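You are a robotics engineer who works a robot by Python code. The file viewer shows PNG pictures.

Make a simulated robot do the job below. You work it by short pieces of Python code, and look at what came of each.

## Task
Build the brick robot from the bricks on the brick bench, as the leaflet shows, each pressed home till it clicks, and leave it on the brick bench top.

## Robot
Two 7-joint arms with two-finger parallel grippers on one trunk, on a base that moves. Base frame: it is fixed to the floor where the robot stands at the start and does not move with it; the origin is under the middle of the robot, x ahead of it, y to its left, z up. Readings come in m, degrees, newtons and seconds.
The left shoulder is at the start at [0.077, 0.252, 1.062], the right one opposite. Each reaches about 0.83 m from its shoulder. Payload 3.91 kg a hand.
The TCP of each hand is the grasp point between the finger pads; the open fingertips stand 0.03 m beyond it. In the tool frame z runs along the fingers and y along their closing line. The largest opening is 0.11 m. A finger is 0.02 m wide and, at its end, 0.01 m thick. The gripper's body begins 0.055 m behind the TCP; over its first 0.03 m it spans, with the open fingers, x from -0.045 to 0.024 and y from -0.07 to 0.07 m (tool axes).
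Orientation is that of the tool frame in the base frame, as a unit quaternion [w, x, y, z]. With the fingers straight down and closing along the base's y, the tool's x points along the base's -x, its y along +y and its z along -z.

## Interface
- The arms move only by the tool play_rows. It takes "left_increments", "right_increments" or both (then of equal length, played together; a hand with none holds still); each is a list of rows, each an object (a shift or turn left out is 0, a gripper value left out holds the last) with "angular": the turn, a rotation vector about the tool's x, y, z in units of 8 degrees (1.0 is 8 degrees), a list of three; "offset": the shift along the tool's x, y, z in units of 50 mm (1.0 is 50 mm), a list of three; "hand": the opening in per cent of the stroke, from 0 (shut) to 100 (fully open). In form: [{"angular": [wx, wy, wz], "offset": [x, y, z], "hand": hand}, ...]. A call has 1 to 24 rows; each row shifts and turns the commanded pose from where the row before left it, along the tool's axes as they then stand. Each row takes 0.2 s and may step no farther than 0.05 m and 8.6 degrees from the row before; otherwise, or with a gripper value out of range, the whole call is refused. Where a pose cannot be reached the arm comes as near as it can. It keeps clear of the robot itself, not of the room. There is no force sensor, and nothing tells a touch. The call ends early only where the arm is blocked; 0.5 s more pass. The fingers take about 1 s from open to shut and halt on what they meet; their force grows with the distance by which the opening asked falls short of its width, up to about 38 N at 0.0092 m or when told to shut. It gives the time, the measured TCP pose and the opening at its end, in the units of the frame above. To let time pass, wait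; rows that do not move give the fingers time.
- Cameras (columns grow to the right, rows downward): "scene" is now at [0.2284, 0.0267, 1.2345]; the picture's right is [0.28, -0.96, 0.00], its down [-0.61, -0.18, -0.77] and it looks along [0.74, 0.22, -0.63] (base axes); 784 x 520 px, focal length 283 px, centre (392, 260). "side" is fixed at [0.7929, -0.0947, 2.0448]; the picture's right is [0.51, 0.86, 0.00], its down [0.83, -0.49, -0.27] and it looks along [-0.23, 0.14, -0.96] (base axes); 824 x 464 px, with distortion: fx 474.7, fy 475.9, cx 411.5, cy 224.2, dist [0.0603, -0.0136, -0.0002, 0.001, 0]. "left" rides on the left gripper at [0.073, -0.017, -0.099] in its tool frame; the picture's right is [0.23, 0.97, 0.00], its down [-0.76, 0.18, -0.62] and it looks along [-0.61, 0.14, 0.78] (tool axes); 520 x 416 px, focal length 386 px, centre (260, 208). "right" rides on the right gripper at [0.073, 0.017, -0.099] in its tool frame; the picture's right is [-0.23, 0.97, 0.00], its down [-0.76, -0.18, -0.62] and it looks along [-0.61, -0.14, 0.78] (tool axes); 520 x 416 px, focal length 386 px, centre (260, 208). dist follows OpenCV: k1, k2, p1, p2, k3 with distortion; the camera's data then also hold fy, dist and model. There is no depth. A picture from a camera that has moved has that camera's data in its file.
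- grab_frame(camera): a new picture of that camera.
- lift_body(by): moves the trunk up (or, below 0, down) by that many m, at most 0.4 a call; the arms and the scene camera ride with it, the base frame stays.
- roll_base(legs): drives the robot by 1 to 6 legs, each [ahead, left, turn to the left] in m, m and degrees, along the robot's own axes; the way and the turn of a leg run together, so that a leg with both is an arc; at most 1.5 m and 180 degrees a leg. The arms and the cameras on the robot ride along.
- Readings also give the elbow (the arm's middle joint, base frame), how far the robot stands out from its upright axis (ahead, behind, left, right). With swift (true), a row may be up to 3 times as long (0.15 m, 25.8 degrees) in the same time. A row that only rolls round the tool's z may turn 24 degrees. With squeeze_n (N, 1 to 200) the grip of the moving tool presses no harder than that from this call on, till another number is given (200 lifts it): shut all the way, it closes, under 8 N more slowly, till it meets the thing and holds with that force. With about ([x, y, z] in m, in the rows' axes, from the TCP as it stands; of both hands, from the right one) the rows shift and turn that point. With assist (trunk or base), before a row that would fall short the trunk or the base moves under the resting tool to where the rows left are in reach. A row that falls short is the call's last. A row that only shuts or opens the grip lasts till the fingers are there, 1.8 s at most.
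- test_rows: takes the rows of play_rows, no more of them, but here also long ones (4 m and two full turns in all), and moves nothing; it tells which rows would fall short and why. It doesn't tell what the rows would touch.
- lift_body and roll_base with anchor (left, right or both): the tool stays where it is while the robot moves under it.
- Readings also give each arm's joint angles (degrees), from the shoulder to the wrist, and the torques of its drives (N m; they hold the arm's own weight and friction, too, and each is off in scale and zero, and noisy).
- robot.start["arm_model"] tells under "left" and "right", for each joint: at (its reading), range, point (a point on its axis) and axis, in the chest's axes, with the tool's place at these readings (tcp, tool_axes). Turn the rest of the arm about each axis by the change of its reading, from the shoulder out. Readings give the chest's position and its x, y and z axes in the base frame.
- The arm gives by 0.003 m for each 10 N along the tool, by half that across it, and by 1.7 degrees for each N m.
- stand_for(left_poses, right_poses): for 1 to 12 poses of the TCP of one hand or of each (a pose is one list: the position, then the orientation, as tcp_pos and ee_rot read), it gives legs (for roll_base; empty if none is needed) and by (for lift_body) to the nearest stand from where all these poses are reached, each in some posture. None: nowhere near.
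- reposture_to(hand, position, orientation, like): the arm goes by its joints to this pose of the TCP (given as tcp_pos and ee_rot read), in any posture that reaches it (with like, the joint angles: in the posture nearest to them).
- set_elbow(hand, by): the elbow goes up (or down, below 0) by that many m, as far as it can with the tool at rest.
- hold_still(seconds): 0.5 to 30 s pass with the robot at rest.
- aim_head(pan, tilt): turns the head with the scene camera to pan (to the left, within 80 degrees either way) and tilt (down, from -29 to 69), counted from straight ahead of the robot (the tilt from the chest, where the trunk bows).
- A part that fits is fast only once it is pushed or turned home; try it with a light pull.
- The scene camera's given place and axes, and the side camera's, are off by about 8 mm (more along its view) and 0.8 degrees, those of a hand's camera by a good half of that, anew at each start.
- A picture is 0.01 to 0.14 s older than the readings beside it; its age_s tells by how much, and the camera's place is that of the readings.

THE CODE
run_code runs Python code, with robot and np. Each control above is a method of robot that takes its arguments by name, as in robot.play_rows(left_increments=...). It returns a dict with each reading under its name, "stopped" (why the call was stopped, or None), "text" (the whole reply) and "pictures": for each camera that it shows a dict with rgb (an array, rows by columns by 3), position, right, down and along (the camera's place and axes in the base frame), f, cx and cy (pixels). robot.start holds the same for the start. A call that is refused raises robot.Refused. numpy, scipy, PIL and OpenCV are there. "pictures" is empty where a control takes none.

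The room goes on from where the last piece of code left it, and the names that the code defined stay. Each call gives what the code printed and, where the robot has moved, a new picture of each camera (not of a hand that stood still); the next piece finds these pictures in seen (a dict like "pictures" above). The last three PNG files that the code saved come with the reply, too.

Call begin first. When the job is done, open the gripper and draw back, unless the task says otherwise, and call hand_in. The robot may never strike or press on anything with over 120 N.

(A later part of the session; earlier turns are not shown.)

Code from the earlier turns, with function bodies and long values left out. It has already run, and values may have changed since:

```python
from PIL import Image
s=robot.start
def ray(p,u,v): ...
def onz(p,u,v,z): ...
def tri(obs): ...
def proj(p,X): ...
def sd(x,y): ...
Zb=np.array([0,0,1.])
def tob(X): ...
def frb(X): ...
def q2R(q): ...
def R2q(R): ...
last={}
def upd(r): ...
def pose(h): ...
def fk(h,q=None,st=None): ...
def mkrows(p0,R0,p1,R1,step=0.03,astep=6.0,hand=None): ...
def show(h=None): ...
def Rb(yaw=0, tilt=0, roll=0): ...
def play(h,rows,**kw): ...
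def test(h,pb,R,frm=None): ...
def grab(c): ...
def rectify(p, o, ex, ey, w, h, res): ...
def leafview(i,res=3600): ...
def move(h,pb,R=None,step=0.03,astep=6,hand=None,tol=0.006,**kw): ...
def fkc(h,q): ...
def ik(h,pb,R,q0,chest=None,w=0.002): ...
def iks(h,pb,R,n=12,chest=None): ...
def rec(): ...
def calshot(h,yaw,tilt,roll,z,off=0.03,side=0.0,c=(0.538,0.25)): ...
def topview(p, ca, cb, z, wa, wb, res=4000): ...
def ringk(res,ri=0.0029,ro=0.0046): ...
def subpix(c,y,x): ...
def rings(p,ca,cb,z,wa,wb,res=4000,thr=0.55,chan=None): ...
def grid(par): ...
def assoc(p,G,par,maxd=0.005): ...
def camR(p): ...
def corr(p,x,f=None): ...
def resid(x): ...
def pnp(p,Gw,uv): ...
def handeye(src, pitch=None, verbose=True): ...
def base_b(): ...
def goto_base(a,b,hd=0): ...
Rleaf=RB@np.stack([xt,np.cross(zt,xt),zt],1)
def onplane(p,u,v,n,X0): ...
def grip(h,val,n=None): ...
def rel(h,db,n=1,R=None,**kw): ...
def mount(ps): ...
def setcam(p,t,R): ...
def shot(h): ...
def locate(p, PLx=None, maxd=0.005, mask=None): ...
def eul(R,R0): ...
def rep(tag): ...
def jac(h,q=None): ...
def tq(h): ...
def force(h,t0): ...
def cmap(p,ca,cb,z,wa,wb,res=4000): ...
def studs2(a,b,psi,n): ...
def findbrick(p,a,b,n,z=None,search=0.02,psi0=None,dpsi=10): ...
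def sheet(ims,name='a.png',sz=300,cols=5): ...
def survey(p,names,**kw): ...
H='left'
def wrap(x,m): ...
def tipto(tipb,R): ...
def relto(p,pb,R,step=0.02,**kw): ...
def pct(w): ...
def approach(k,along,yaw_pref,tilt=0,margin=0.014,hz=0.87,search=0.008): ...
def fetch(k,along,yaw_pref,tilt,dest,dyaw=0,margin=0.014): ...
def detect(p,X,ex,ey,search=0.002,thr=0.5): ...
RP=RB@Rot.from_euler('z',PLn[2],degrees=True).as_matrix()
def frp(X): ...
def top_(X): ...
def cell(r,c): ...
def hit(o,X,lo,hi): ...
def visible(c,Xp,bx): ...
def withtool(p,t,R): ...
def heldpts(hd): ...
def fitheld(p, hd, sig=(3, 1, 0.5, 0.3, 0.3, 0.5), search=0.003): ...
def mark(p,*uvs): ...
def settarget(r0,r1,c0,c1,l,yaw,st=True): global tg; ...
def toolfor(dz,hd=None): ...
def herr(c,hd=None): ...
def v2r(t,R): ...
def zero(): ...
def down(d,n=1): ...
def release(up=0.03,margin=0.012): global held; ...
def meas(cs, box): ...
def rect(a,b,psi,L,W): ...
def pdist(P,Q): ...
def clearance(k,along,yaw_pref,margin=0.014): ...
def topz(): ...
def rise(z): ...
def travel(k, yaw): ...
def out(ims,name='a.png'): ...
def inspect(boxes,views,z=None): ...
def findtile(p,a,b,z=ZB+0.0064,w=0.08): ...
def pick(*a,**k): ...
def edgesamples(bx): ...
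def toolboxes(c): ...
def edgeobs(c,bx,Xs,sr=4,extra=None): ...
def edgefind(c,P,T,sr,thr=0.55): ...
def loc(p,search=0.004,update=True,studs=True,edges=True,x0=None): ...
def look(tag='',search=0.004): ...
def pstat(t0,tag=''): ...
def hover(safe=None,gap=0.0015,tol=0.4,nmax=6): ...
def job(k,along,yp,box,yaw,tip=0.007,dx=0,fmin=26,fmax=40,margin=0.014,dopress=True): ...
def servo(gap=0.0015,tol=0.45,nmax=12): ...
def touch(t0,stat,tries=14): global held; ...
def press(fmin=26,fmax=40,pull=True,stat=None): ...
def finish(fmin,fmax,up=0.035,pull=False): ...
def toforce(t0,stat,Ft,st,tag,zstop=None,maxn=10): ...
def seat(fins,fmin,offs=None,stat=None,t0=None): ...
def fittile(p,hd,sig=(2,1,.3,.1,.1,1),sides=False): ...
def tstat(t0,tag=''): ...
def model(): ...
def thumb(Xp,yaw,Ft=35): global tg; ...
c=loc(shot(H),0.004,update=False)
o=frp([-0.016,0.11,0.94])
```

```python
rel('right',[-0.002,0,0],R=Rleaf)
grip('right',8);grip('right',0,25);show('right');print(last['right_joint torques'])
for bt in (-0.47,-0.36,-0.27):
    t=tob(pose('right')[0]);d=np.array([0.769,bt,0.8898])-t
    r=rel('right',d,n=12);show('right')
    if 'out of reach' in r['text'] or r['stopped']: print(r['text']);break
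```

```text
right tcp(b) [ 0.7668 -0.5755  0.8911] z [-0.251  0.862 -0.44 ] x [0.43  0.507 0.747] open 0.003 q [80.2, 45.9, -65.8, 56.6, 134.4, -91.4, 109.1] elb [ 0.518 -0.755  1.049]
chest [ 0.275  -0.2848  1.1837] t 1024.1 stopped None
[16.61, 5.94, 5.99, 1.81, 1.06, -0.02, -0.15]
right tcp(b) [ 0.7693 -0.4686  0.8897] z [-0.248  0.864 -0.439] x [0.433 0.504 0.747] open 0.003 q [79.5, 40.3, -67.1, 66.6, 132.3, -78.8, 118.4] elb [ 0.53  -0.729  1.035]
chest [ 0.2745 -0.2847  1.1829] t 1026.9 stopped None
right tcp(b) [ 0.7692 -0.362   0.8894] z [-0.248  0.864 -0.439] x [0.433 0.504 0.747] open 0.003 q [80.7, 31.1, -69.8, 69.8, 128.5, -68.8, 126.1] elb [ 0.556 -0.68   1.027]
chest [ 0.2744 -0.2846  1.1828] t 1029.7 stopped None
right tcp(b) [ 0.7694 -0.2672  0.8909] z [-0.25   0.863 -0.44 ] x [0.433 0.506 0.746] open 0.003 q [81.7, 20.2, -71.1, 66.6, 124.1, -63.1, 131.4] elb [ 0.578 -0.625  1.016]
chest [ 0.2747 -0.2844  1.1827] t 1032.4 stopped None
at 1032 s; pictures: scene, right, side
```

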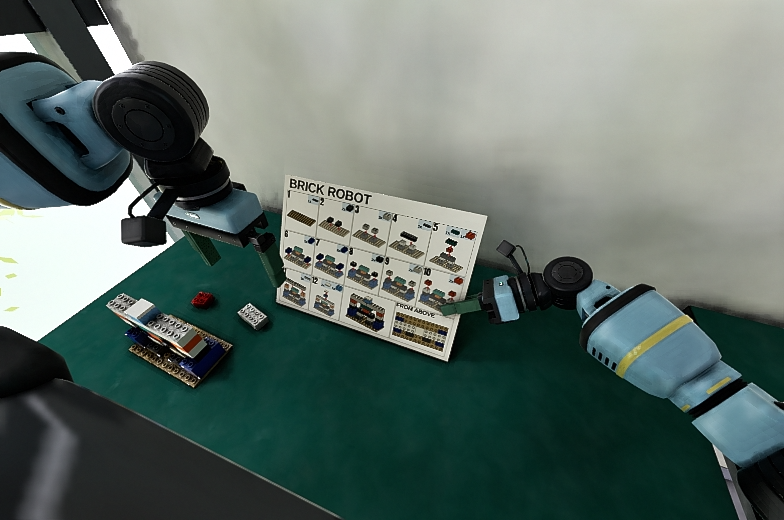

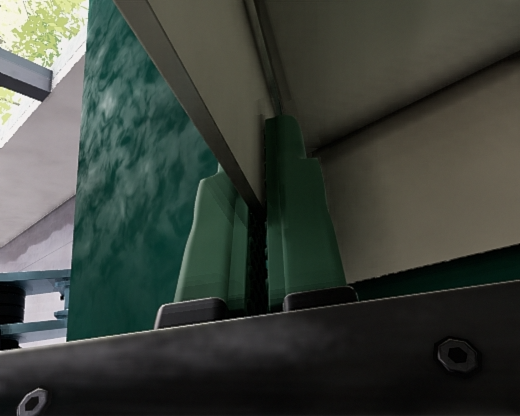

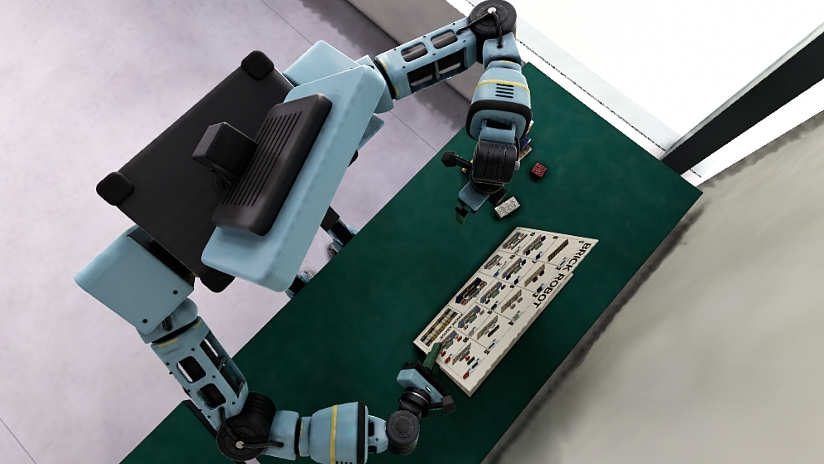

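```python
tb0=tob(pose('right')[0])
grip('right',30,200)
r=upd(robot.roll_base(legs=[[0,0.08,0]],anchor='right'));show()
move('right',tb0,Rleaf)
grip('right',8);grip('right',0,25)
for bt in (-0.16,-0.0545):
    t=tob(pose('right')[0]);d=np.array([0.769,bt,0.8898])-t
    r=rel('right',d,n=12);show('right')
    if 'out of reach' in r['text'] or r['stopped']: print(r['text']);break
a_=s['pictures']['side']['rgb'][140:360,440:690];b_=grab('side')['rgb'][140:360,440:690]
Image.fromarray(np.hstack([a_,b_,(a_//2+b_//2)])).resize((1500,440),Image.LANCZOS).save('a.png')
```

```text
left tcp(b) [0.6121 0.1159 1.0609] z [ 0.006  0.001 -1.   ] x [-1.     0.001 -0.006] open 0.11 q [125.5, 71.3, -89.2, 127.5, 100.8, -97.5, 56.3] elb [0.42  0.354 1.206]
right tcp(b) [ 0.7683 -0.2694  0.8904] z [-0.245  0.864 -0.439] x [0.434 0.503 0.747] open 0.0327 q [80.5, 29.5, -69.2, 69.7, 127.2, -68.3, 127.4] elb [ 0.556 -0.595  1.025]
chest [ 0.2727 -0.2065  1.1824] t 1035.2 stopped None
right tcp(b) [ 0.7701 -0.1627  0.8909] z [-0.249  0.865 -0.435] x [0.433 0.502 0.749] open 0.0028 q [81.8, 16.1, -70.4, 63.5, 122.5, -62.7, 132.1] elb [ 0.582 -0.519  1.016]
chest [ 0.2722 -0.2063  1.1824] t 1040.4 stopped None
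right tcp(b) [ 0.7672 -0.0532  0.8911] z [-0.251  0.865 -0.435] x [0.431 0.503 0.749] open 0.0028 q [83.9, -0.8, -71.7, 48.5, 120.3, -59.6, 132.0] elb [ 0.59  -0.422  1.024]
chest [ 0.273  -0.2069  1.183 ] t 1043.3 stopped None
at 1043 s; pictures: scene, right, left, side, a.png
```

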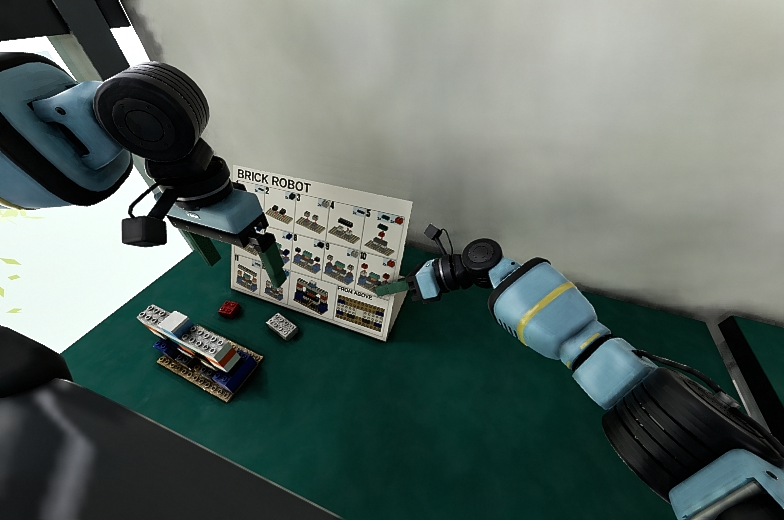

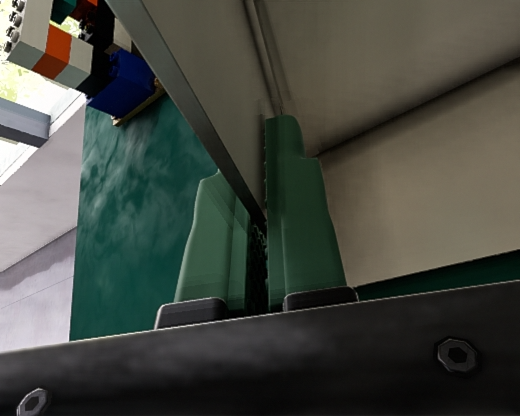

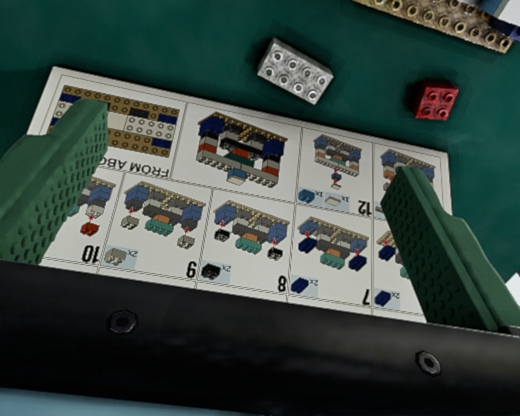

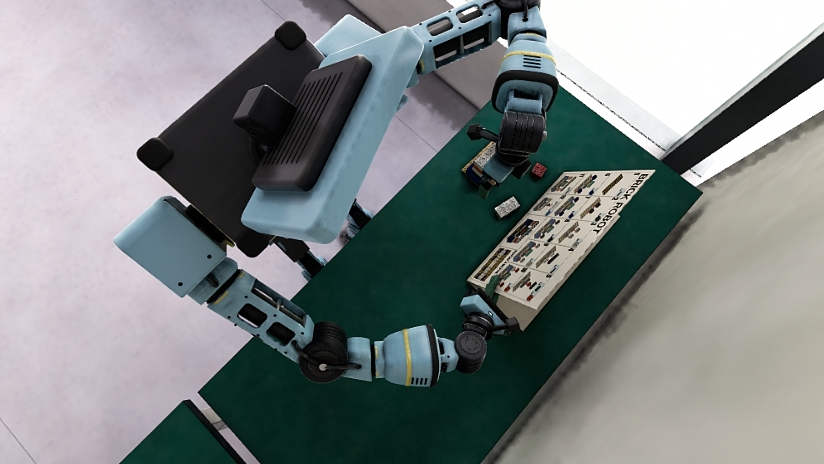

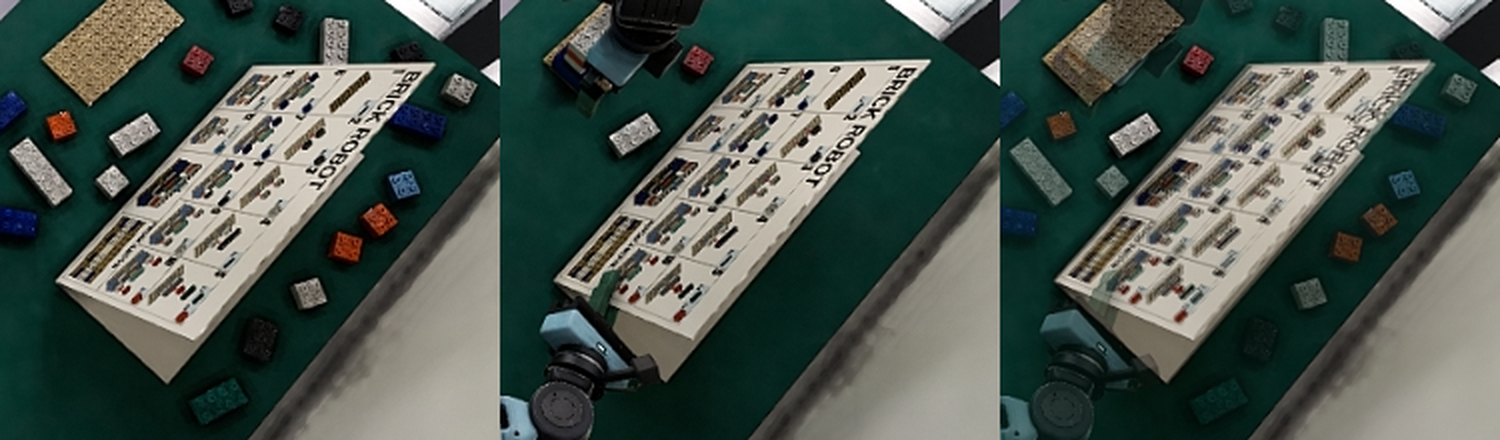

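```python
grip('right',45,200)
move('right',[0.768,-0.14,0.8905],Rleaf,step=0.012)
move('right',[0.68,-0.36,0.99],Rleaf,hand=100)
move('right',[0.62,-0.50,1.04],Rb(50,15))
goto_base(0.0,-0.12);upd(robot.aim_head(pan=28,tilt=38));upd(robot.hold_still(seconds=2));show()
a_=s['pictures']['side']['rgb'][80:360,430:690];b_=grab('side')['rgb'][80:360,430:690]
Image.fromarray(np.hstack([a_,b_,(a_//2+b_//2)])).resize((1560,560),Image.LANCZOS).save('a.png')
p=grab('scene');u,v=proj(p,frb([0.6,0.2,0.88]))[0].astype(int)
Image.fromarray(p['rgb'][max(v-110,0):v+90,u-140:u+140]).resize((1120,800),Image.LANCZOS).save('b.png')
```

```text
base (array([-0.0037, -0.1194]), 0.3000000000000007) None
left tcp(b) [0.3698 0.2024 1.0613] z [ 0.006 -0.001 -1.   ] x [-1.     0.001 -0.006] open 0.11 q [125.3, 71.3, -89.3, 127.5, 100.7, -97.4, 56.2] elb [0.176 0.439 1.209]
right tcp(b) [ 0.3793 -0.4129  1.0418] z [ 0.168  0.2   -0.965] x [-0.62  -0.74  -0.261] open 0.11 q [85.4, 74.3, -49.2, 133.3, 92.6, -90.4, 7.2] elb [ 0.164 -0.686  1.142]
chest [ 0.0326 -0.1183  1.184 ] t 1060.2 stopped None
at 1060 s; pictures: scene, right, left, side, a.png, b.png
```

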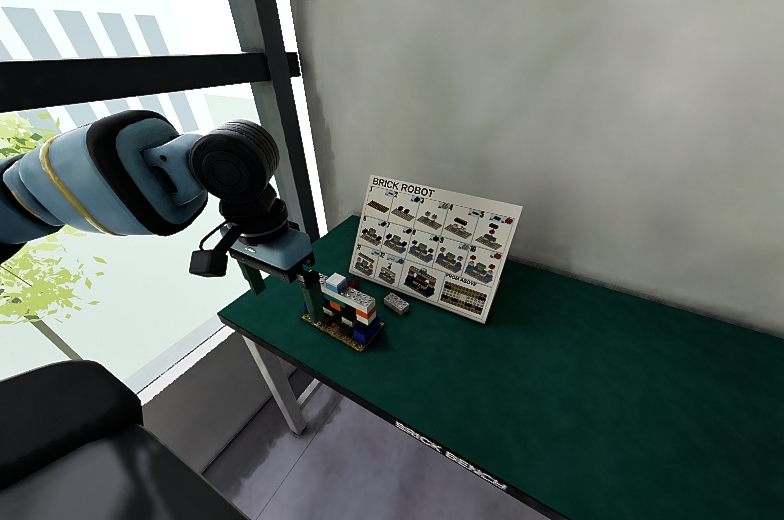

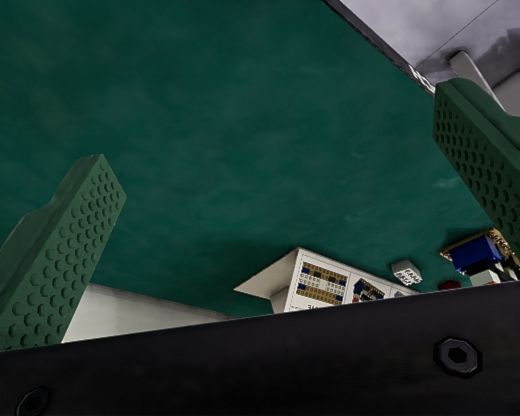

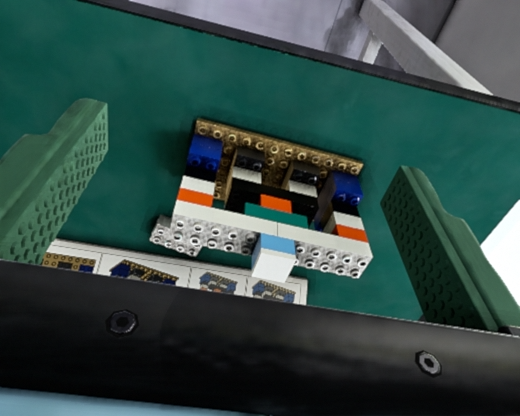

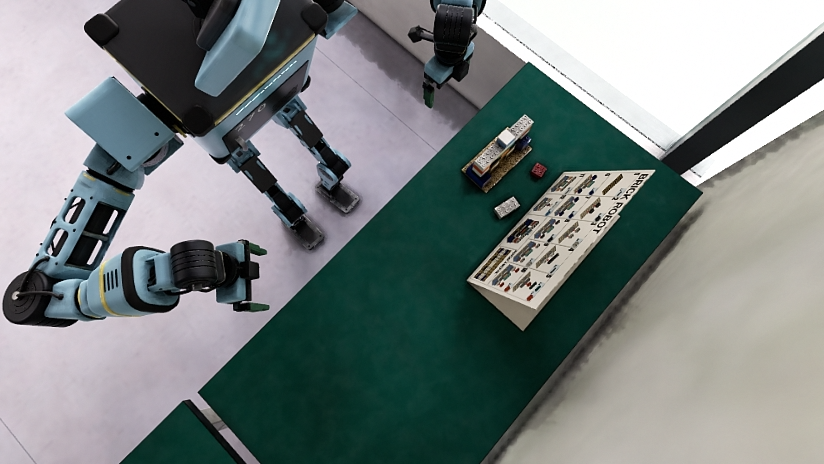

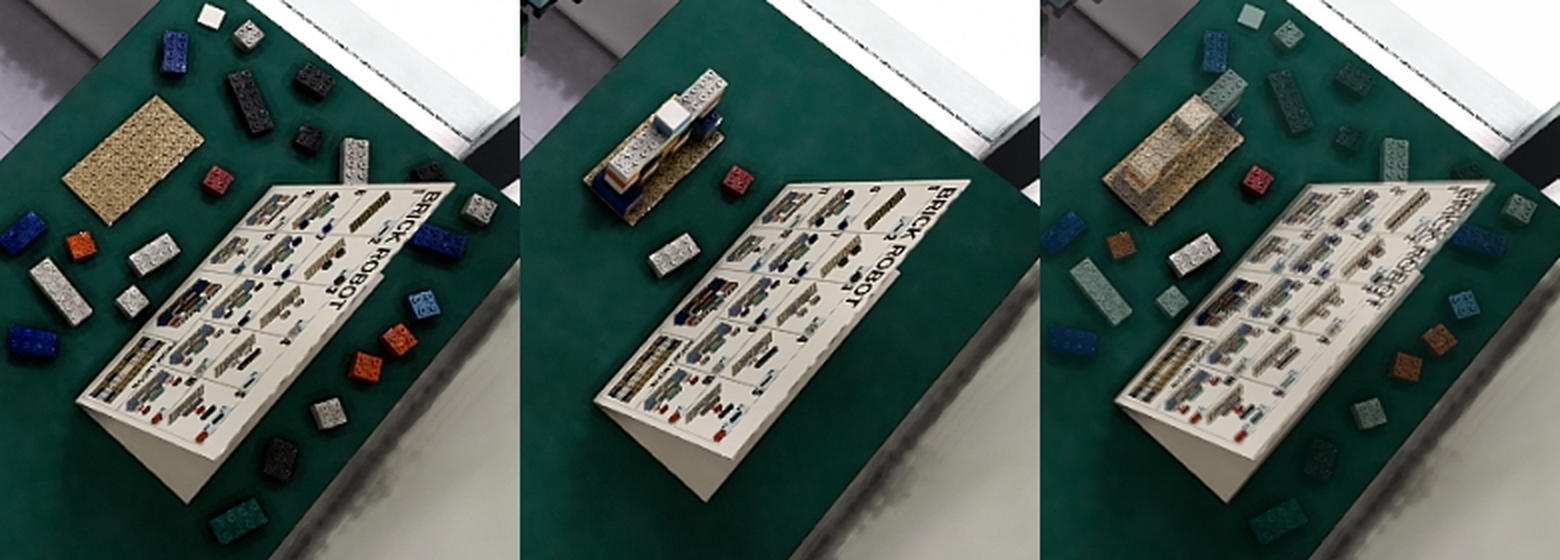

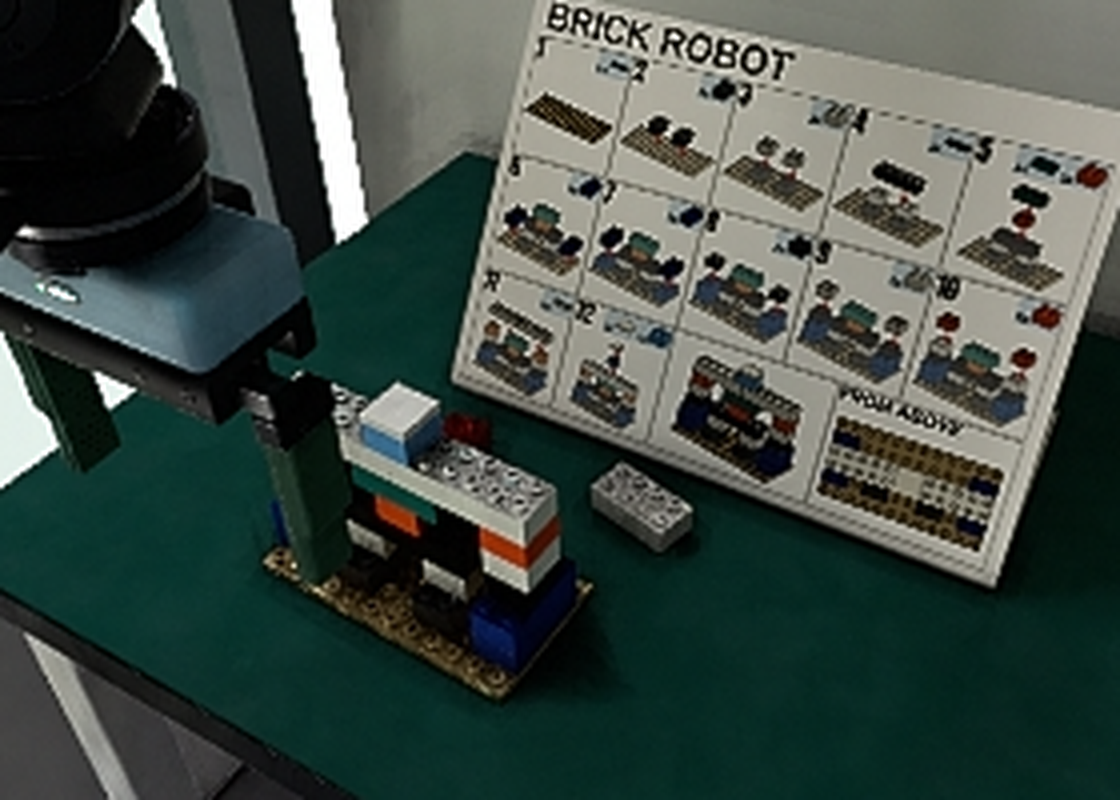

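```python
from PIL import Image
for c in ["scene","side"]:
    r = robot.grab_frame(camera=c)
    Image.fromarray(r["pictures"][c]["rgb"]).save(f"final_{c}.png")
print(r["text"][:1500])
```

```text
taken
at 1060 s; pictures: final_scene.png, final_side.png
```

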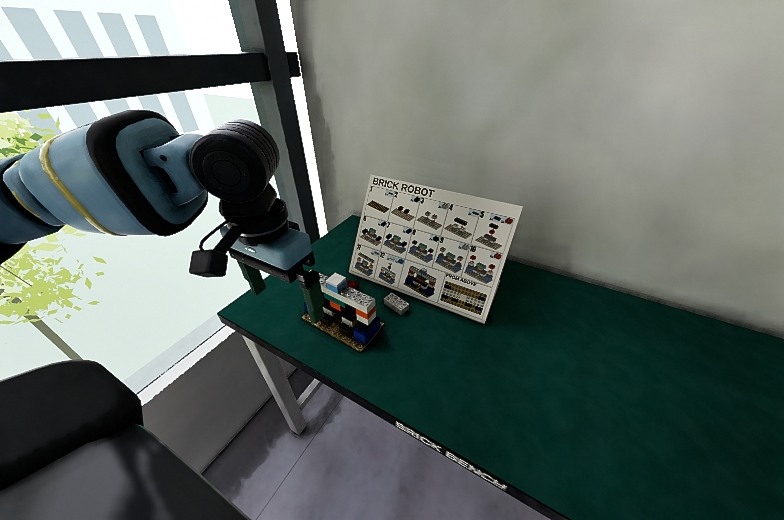

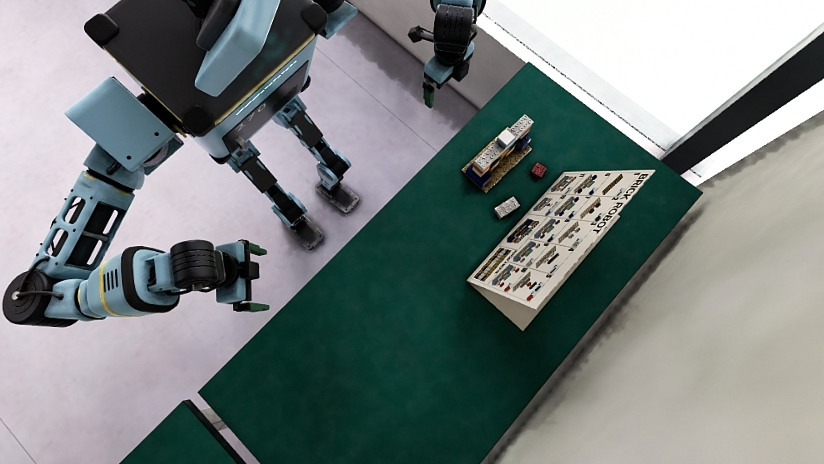

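Request:
hand_in()

```text
Handed in.
```

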